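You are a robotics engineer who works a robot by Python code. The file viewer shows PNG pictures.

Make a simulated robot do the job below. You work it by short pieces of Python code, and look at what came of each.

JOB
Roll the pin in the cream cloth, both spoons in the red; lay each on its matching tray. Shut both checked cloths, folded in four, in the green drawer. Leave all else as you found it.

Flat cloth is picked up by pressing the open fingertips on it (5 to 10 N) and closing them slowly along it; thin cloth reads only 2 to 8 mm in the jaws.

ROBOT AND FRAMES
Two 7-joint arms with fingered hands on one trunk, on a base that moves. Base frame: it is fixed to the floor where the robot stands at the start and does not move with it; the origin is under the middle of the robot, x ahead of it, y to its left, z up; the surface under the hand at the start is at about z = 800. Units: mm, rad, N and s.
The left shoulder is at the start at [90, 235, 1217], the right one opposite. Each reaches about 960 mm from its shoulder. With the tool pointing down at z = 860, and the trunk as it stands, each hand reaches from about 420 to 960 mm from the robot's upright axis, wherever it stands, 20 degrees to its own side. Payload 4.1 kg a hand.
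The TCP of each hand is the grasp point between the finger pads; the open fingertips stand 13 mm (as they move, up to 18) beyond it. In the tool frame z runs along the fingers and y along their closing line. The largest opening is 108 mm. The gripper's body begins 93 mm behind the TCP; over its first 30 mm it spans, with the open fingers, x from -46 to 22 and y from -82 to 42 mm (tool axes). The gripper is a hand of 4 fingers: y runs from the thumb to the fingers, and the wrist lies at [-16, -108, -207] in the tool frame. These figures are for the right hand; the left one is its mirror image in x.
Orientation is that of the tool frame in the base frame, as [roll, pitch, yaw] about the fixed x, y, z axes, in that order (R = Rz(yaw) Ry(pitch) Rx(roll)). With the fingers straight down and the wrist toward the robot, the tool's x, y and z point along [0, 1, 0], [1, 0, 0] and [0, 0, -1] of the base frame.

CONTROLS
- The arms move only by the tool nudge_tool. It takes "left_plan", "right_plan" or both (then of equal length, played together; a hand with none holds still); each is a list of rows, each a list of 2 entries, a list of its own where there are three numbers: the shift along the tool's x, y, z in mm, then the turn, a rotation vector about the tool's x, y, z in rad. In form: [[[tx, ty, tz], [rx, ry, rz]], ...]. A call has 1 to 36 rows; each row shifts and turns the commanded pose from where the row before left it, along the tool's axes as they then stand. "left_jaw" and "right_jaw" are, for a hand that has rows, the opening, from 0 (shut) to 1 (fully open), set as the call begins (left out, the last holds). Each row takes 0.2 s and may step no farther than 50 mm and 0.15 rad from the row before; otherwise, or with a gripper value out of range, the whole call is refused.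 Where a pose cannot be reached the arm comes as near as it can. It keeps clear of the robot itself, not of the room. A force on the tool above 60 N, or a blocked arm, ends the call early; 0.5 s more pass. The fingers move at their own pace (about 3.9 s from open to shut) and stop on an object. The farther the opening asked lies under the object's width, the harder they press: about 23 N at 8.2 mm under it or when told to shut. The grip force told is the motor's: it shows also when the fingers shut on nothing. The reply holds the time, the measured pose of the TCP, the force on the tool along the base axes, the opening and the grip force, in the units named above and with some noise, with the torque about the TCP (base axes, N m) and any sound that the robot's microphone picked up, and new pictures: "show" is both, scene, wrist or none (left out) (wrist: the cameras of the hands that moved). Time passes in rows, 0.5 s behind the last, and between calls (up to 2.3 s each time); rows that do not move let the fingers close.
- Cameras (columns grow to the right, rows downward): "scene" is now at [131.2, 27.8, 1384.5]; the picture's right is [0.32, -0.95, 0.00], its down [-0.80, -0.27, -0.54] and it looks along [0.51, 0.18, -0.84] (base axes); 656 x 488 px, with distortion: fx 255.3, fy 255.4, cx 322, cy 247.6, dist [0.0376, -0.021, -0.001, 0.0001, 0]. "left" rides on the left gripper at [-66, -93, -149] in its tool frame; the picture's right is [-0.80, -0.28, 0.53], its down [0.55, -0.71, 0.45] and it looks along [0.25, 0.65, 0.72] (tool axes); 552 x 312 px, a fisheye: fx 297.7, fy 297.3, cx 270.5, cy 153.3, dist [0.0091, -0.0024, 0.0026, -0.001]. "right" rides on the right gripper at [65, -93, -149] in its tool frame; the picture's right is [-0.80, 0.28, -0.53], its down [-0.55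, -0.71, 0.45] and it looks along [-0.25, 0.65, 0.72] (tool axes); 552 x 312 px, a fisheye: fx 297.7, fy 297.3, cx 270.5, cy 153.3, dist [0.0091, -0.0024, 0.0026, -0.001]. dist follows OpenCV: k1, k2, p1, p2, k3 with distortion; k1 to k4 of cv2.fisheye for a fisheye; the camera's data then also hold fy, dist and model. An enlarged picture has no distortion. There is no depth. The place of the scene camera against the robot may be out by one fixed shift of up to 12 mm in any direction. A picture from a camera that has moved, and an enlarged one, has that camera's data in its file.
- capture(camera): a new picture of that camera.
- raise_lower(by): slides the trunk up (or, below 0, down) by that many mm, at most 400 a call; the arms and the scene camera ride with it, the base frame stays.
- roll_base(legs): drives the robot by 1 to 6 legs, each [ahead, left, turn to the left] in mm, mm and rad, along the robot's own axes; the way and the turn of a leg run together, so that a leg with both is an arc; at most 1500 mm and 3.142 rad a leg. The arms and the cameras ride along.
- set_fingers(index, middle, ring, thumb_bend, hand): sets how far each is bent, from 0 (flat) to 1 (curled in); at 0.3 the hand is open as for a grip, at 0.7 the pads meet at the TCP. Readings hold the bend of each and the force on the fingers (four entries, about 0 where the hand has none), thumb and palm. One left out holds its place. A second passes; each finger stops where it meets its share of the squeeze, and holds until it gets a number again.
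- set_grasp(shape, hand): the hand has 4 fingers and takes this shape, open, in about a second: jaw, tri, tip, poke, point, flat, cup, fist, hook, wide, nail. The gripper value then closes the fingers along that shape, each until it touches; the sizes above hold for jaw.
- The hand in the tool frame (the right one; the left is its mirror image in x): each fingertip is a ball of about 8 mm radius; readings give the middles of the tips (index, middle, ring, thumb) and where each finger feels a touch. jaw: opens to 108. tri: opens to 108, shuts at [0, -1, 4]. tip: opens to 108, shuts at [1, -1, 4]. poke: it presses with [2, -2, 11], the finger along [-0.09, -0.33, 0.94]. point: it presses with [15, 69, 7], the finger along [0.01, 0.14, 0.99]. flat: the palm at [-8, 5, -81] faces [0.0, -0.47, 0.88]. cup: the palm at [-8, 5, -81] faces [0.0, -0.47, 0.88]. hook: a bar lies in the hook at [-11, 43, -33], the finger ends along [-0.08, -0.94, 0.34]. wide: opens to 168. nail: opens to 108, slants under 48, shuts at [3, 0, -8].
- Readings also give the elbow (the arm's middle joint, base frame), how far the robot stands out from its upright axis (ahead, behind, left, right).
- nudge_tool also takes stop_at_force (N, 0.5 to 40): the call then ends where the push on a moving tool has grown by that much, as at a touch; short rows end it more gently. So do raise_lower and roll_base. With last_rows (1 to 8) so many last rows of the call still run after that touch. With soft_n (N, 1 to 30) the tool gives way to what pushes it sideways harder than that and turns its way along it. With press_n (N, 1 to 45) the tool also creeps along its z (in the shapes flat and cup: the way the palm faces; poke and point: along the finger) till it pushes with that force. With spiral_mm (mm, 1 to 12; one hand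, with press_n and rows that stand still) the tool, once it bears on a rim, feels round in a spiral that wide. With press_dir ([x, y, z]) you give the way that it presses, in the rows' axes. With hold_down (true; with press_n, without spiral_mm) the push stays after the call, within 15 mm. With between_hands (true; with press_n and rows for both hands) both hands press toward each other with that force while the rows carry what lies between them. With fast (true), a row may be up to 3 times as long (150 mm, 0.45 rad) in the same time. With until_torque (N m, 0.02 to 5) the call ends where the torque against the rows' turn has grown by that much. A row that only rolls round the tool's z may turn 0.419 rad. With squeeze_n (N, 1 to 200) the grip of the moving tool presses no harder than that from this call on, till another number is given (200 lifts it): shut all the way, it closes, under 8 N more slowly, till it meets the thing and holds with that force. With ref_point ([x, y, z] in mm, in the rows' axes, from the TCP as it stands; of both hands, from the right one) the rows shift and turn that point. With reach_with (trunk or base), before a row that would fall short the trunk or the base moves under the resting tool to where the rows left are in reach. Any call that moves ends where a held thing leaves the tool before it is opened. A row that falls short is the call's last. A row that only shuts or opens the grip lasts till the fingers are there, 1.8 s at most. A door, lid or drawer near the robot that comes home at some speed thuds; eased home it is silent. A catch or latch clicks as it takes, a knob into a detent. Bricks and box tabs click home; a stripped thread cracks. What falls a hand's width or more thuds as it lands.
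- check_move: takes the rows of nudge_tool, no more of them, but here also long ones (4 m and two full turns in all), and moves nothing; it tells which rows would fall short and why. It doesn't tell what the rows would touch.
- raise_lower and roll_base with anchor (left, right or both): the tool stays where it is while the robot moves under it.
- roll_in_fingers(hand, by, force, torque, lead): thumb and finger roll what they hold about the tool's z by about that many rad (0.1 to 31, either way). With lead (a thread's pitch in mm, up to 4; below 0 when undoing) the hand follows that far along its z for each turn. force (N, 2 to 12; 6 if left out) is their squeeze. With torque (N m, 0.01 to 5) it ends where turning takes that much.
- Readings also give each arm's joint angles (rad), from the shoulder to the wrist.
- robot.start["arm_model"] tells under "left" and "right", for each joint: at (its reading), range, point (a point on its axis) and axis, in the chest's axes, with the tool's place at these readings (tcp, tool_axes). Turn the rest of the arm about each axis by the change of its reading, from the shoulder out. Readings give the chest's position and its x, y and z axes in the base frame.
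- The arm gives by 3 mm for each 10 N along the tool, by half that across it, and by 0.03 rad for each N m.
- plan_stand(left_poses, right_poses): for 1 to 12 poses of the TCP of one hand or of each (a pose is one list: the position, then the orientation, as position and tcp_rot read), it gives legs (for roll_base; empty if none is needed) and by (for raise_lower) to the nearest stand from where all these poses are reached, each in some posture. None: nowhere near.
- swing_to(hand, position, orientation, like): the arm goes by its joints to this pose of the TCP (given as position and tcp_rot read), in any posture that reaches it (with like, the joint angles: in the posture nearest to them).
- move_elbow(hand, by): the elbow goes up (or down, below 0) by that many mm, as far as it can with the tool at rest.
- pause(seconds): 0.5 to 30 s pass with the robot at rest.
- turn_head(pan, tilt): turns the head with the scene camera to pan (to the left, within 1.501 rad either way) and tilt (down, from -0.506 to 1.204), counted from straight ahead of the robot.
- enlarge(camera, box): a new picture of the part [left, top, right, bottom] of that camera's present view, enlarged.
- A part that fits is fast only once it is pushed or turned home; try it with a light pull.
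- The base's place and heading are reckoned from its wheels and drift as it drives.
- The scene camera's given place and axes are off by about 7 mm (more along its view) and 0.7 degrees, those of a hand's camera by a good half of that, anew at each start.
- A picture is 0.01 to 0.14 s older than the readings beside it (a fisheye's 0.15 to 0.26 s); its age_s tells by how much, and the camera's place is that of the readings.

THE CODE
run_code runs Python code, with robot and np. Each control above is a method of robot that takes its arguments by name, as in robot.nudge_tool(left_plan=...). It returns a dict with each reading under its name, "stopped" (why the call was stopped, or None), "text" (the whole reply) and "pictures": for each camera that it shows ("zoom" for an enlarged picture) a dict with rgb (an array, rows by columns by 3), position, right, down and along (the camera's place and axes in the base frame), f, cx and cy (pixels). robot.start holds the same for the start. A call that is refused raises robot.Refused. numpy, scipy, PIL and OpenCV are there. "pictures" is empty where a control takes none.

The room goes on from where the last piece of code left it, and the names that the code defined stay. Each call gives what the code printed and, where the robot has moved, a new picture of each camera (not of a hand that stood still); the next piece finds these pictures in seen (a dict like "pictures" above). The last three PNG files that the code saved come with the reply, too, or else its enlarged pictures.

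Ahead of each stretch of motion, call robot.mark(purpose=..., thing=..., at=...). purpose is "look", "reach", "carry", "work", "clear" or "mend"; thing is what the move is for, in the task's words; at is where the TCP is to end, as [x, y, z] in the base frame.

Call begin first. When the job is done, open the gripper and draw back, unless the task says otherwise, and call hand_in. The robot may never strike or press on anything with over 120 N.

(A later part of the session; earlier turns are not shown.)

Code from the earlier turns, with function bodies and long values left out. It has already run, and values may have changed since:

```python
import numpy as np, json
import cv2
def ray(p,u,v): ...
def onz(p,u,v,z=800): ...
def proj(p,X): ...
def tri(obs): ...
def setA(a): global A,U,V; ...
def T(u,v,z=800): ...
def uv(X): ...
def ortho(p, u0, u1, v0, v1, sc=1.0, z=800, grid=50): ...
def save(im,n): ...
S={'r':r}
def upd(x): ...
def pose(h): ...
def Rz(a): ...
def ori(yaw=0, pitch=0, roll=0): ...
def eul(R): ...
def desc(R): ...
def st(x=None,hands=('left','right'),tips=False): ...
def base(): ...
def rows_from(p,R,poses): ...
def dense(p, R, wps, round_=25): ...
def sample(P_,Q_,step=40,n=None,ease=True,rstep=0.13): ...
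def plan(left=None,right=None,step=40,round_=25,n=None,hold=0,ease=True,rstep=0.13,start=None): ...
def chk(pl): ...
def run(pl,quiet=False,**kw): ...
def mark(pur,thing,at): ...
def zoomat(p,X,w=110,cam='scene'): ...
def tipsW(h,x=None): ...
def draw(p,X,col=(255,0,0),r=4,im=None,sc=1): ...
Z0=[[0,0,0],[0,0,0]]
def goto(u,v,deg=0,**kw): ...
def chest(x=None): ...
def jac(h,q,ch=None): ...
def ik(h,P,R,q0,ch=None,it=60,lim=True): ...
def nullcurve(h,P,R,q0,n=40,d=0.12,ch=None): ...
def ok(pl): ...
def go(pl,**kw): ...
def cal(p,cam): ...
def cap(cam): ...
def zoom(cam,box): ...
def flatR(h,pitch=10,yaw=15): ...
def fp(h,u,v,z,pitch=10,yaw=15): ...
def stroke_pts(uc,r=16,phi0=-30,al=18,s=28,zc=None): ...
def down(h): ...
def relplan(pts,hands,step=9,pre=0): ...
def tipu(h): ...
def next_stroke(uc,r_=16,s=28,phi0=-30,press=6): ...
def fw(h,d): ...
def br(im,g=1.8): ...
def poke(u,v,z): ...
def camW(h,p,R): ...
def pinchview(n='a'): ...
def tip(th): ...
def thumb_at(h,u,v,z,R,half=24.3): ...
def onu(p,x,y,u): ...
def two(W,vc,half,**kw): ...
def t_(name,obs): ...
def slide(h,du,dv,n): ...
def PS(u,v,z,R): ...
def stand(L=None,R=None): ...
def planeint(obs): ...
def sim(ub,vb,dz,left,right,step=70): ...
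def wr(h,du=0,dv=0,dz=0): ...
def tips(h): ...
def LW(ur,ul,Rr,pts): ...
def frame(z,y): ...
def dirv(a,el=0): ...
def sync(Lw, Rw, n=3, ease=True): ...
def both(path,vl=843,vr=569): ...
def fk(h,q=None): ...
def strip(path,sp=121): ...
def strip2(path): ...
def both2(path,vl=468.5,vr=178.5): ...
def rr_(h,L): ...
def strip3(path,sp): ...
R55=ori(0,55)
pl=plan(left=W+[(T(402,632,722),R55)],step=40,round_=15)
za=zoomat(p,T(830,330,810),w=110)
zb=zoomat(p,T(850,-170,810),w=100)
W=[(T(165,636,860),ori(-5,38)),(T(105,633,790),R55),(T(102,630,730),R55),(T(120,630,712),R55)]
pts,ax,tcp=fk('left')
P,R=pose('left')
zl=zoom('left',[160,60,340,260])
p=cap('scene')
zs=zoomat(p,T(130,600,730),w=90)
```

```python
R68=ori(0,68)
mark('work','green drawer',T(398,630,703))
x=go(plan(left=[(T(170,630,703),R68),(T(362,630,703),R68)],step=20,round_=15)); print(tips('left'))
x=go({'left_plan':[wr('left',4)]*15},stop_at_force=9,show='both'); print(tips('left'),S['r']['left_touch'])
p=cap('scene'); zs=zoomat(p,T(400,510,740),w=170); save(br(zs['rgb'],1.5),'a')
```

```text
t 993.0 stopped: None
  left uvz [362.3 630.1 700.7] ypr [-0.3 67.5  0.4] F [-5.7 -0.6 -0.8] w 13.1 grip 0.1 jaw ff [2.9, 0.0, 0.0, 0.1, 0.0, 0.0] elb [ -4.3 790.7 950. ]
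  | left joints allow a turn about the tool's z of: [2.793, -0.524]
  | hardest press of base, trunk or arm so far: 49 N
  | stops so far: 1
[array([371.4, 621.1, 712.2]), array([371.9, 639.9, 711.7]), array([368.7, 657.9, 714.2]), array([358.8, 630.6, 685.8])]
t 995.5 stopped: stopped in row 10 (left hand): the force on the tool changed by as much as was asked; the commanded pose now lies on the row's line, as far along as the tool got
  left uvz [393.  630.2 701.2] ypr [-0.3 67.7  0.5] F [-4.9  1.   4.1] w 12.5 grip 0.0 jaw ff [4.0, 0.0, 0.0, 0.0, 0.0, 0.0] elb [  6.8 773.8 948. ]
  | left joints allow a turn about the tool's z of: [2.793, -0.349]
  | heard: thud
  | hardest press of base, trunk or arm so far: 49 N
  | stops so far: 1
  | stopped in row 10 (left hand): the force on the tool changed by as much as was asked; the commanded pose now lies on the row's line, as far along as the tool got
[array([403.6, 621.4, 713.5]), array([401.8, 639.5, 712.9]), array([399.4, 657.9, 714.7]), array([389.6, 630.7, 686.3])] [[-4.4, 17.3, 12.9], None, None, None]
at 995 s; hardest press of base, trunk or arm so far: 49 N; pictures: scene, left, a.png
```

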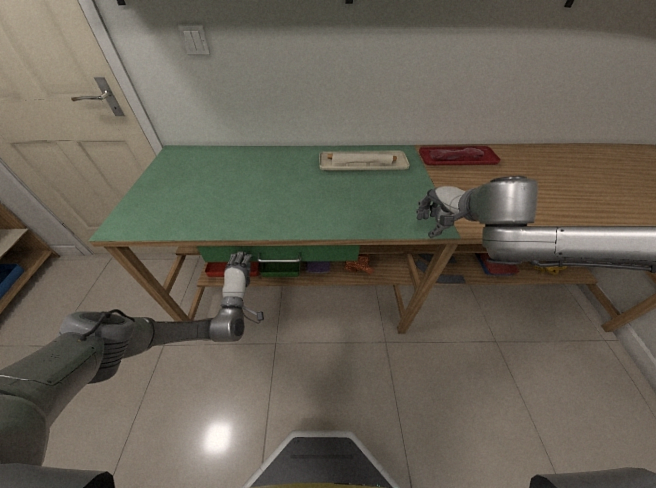

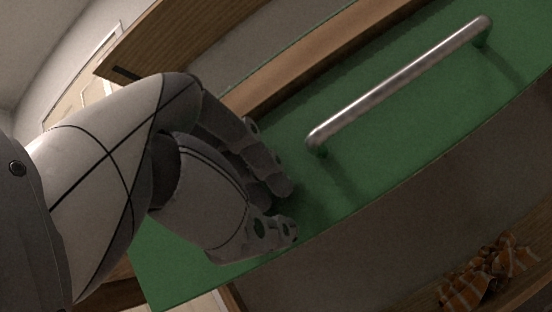

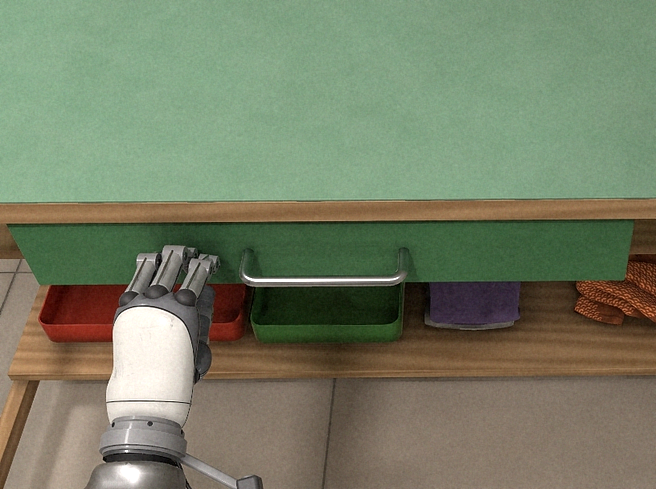

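```python
Lw=[(T(320,640,712),ori(0,64)),(T(270,720,840),ori(-5,40)),(T(270,780,930),ori(-10,20))]
mark('clear','green drawer',Lw[-1][0])
pl=plan(left=Lw,step=34,round_=30); pl['right_plan']=[Z0]*len(pl['left_plan'])
x=go(pl,left_jaw=0.8,right_jaw=0.8,show='both')
p=cap('scene'); zs=zoomat(p,T(400,510,740),w=190); save(br(zs['rgb'],1.5),'a')
zb=zoom('scene',[305,125,515,200]); save(br(zb['rgb'],1.4),'b')
pl_=cap('left'); zc=zoomat(pl_,T(400,560,740),w=240,cam='left'); save(br(zc['rgb'],1.8),'c')
```

```text
t 998.2 stopped: None
  left uvz [271.7 781.3 929.4] ypr [-10.   20.   -0.5] F [-1.6  1.5  1.1] w 90.0 grip 0.1 jaw ff [0.0, 0.0, 0.0, 0.0, 0.0, 0.0] elb [-131.8  977.4 1277. ]
  right uvz [329.2  99.5 939.8] ypr [ 9.9 10.2  0. ] F [ 1.3  0.5 -0.2] w 87.8 grip 0.0 jaw ff [0.0, 0.0, 0.1, 0.1, 0.0, 0.0] elb [ -17.4 -197.7 1217. ]
  | left joints allow a turn about the tool's z of: [0.175, -1.92]
  | right joints allow a turn about the tool's z of: [1.745, -0.698]
  | hardest press of base, trunk or arm so far: 49 N
  | stops so far: 1
at 998 s; hardest press of base, trunk or arm so far: 49 N; pictures: scene, right, left, a.png, b.png, c.png
```

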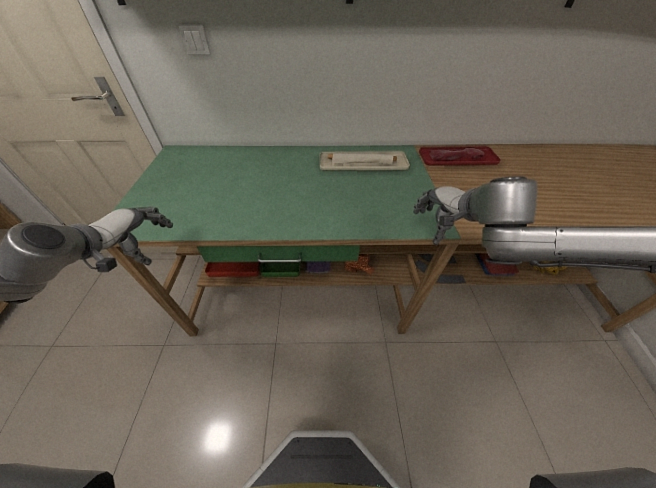

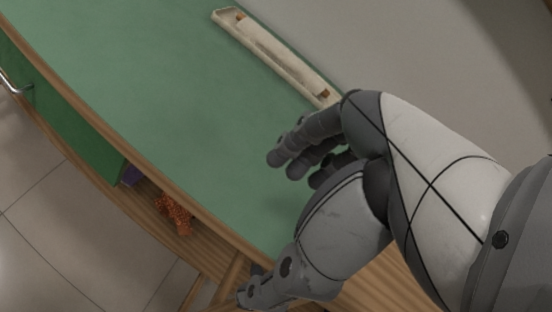

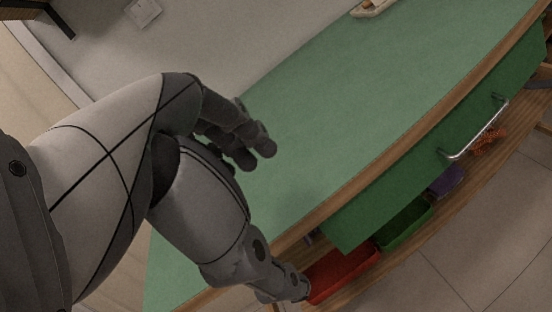

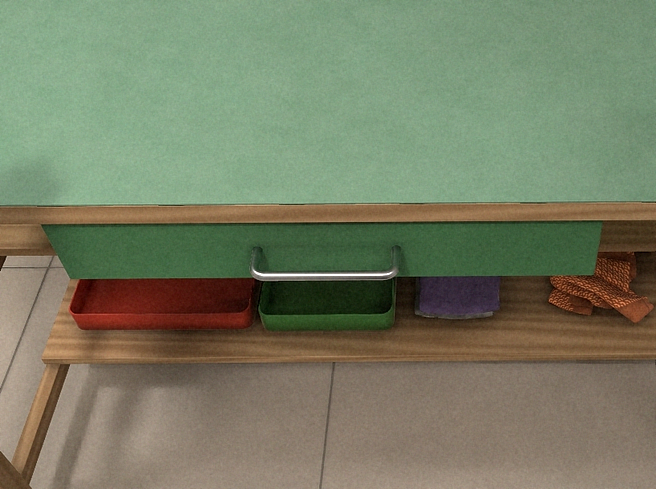

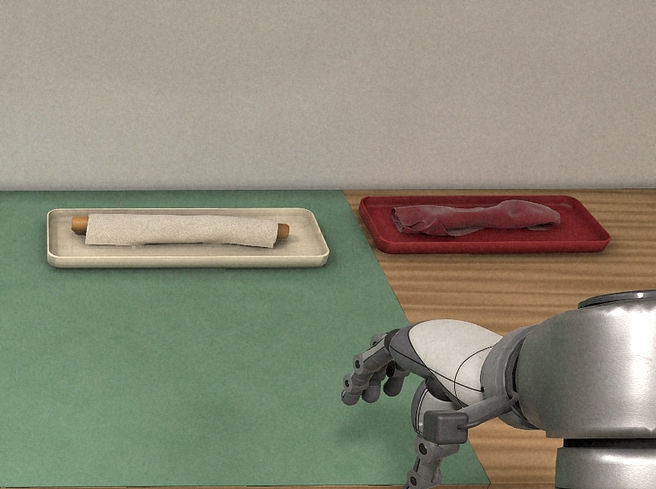

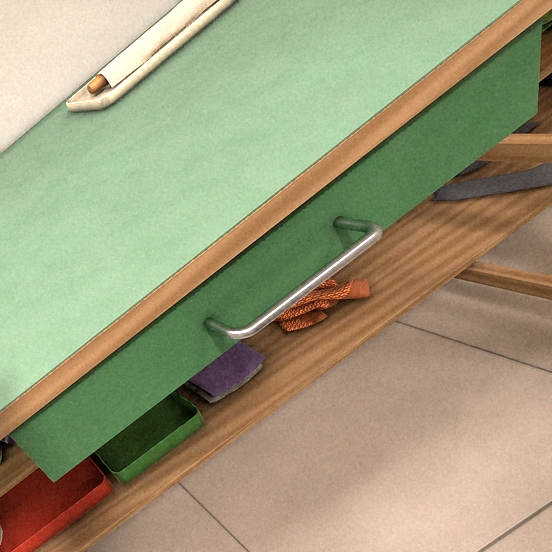

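```python
for nm,o in [('bar L',[(zs,257,274),(zc,243,332)]),('bar R',[(zs,394,273),(zc,376,233)]),('post L',[(zs,256,251),(zc,212,326)]),('panel BL',[(zs,70,279),(zc,55,482)]),('panel BR',[(zs,597,275),(zc,538,112)])]:
    X,e=tri(o); print(nm,uv(X),e)
print('edge scene',[uv(onz(zs,*px,800)) for px in [(200,204),(450,203)]],'edge L',[uv(onz(zc,*px,800)) for px in [(100,329),(400,90)]])
zr=zoom('right',[0,20,200,240]); save(br(zr['rgb'],1.8),'a')
s0=robot.start['pictures']['scene']['rgb']; save(cv2.resize(s0,None,fx=1.4,fy=1.4,interpolation=cv2.INTER_CUBIC),'b')
save(cv2.resize(p['rgb'],None,fx=1.4,fy=1.4,interpolation=cv2.INTER_CUBIC),'c')
```

```text
bar L [383.5 582.1 717. ] [0.9, 0.9]
bar R [388.6 447.8 711.8] [0.6, 0.6]
post L [413.1 588.4 714. ] [0.8, 0.8]
panel BL [414.6 792.8 667. ] [0.0, 0.0]
panel BR [424.1 238.1 666.7] [2.5, 2.5]
edge scene [array([399.3, 622.3, 800. ]), array([400.9, 390.8, 800. ])] edge L [array([401.3, 676.9, 800. ]), array([408.8, 388.9, 800. ])]
at 998 s; hardest press of base, trunk or arm so far: 49 N; pictures: a.png, b.png, c.png
```

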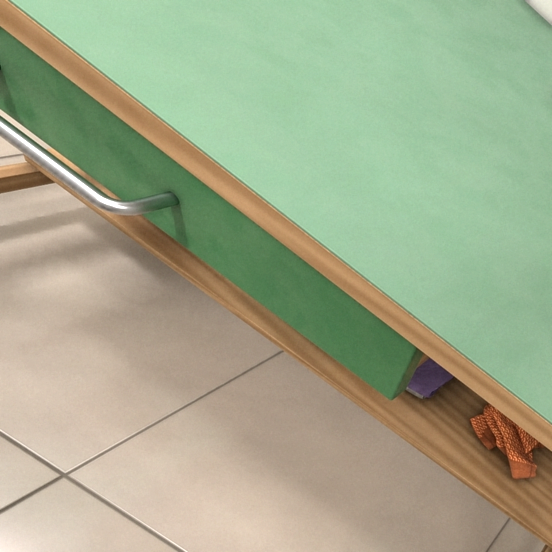

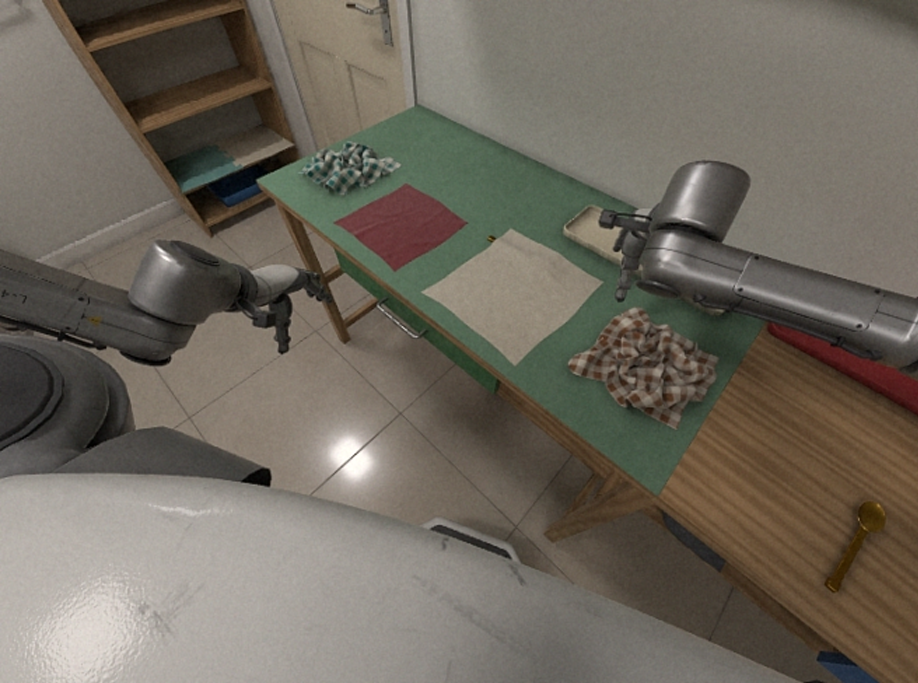

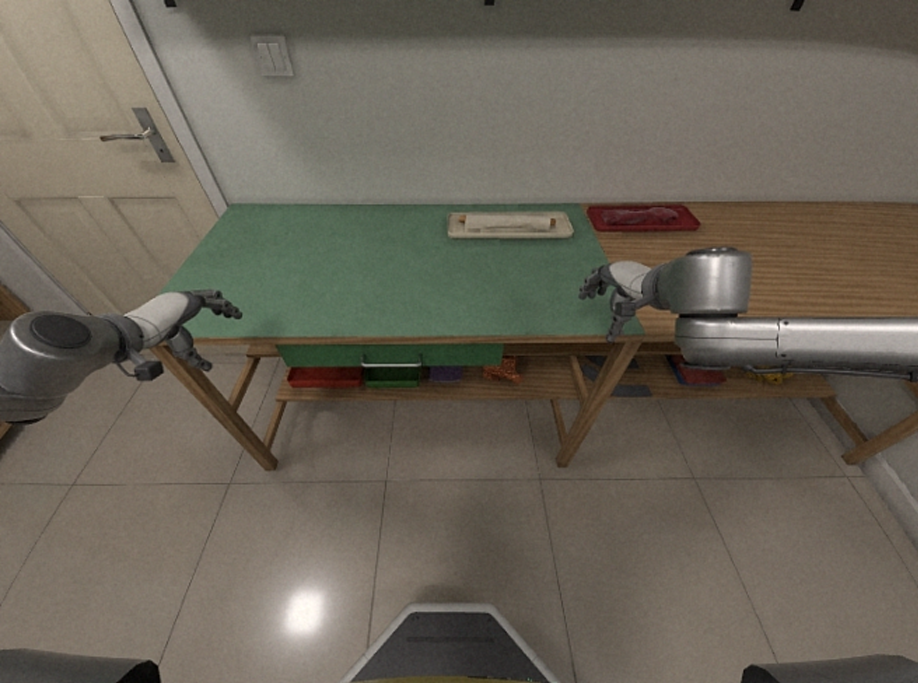

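Request:
hand_in()

```text
Handed in.
```

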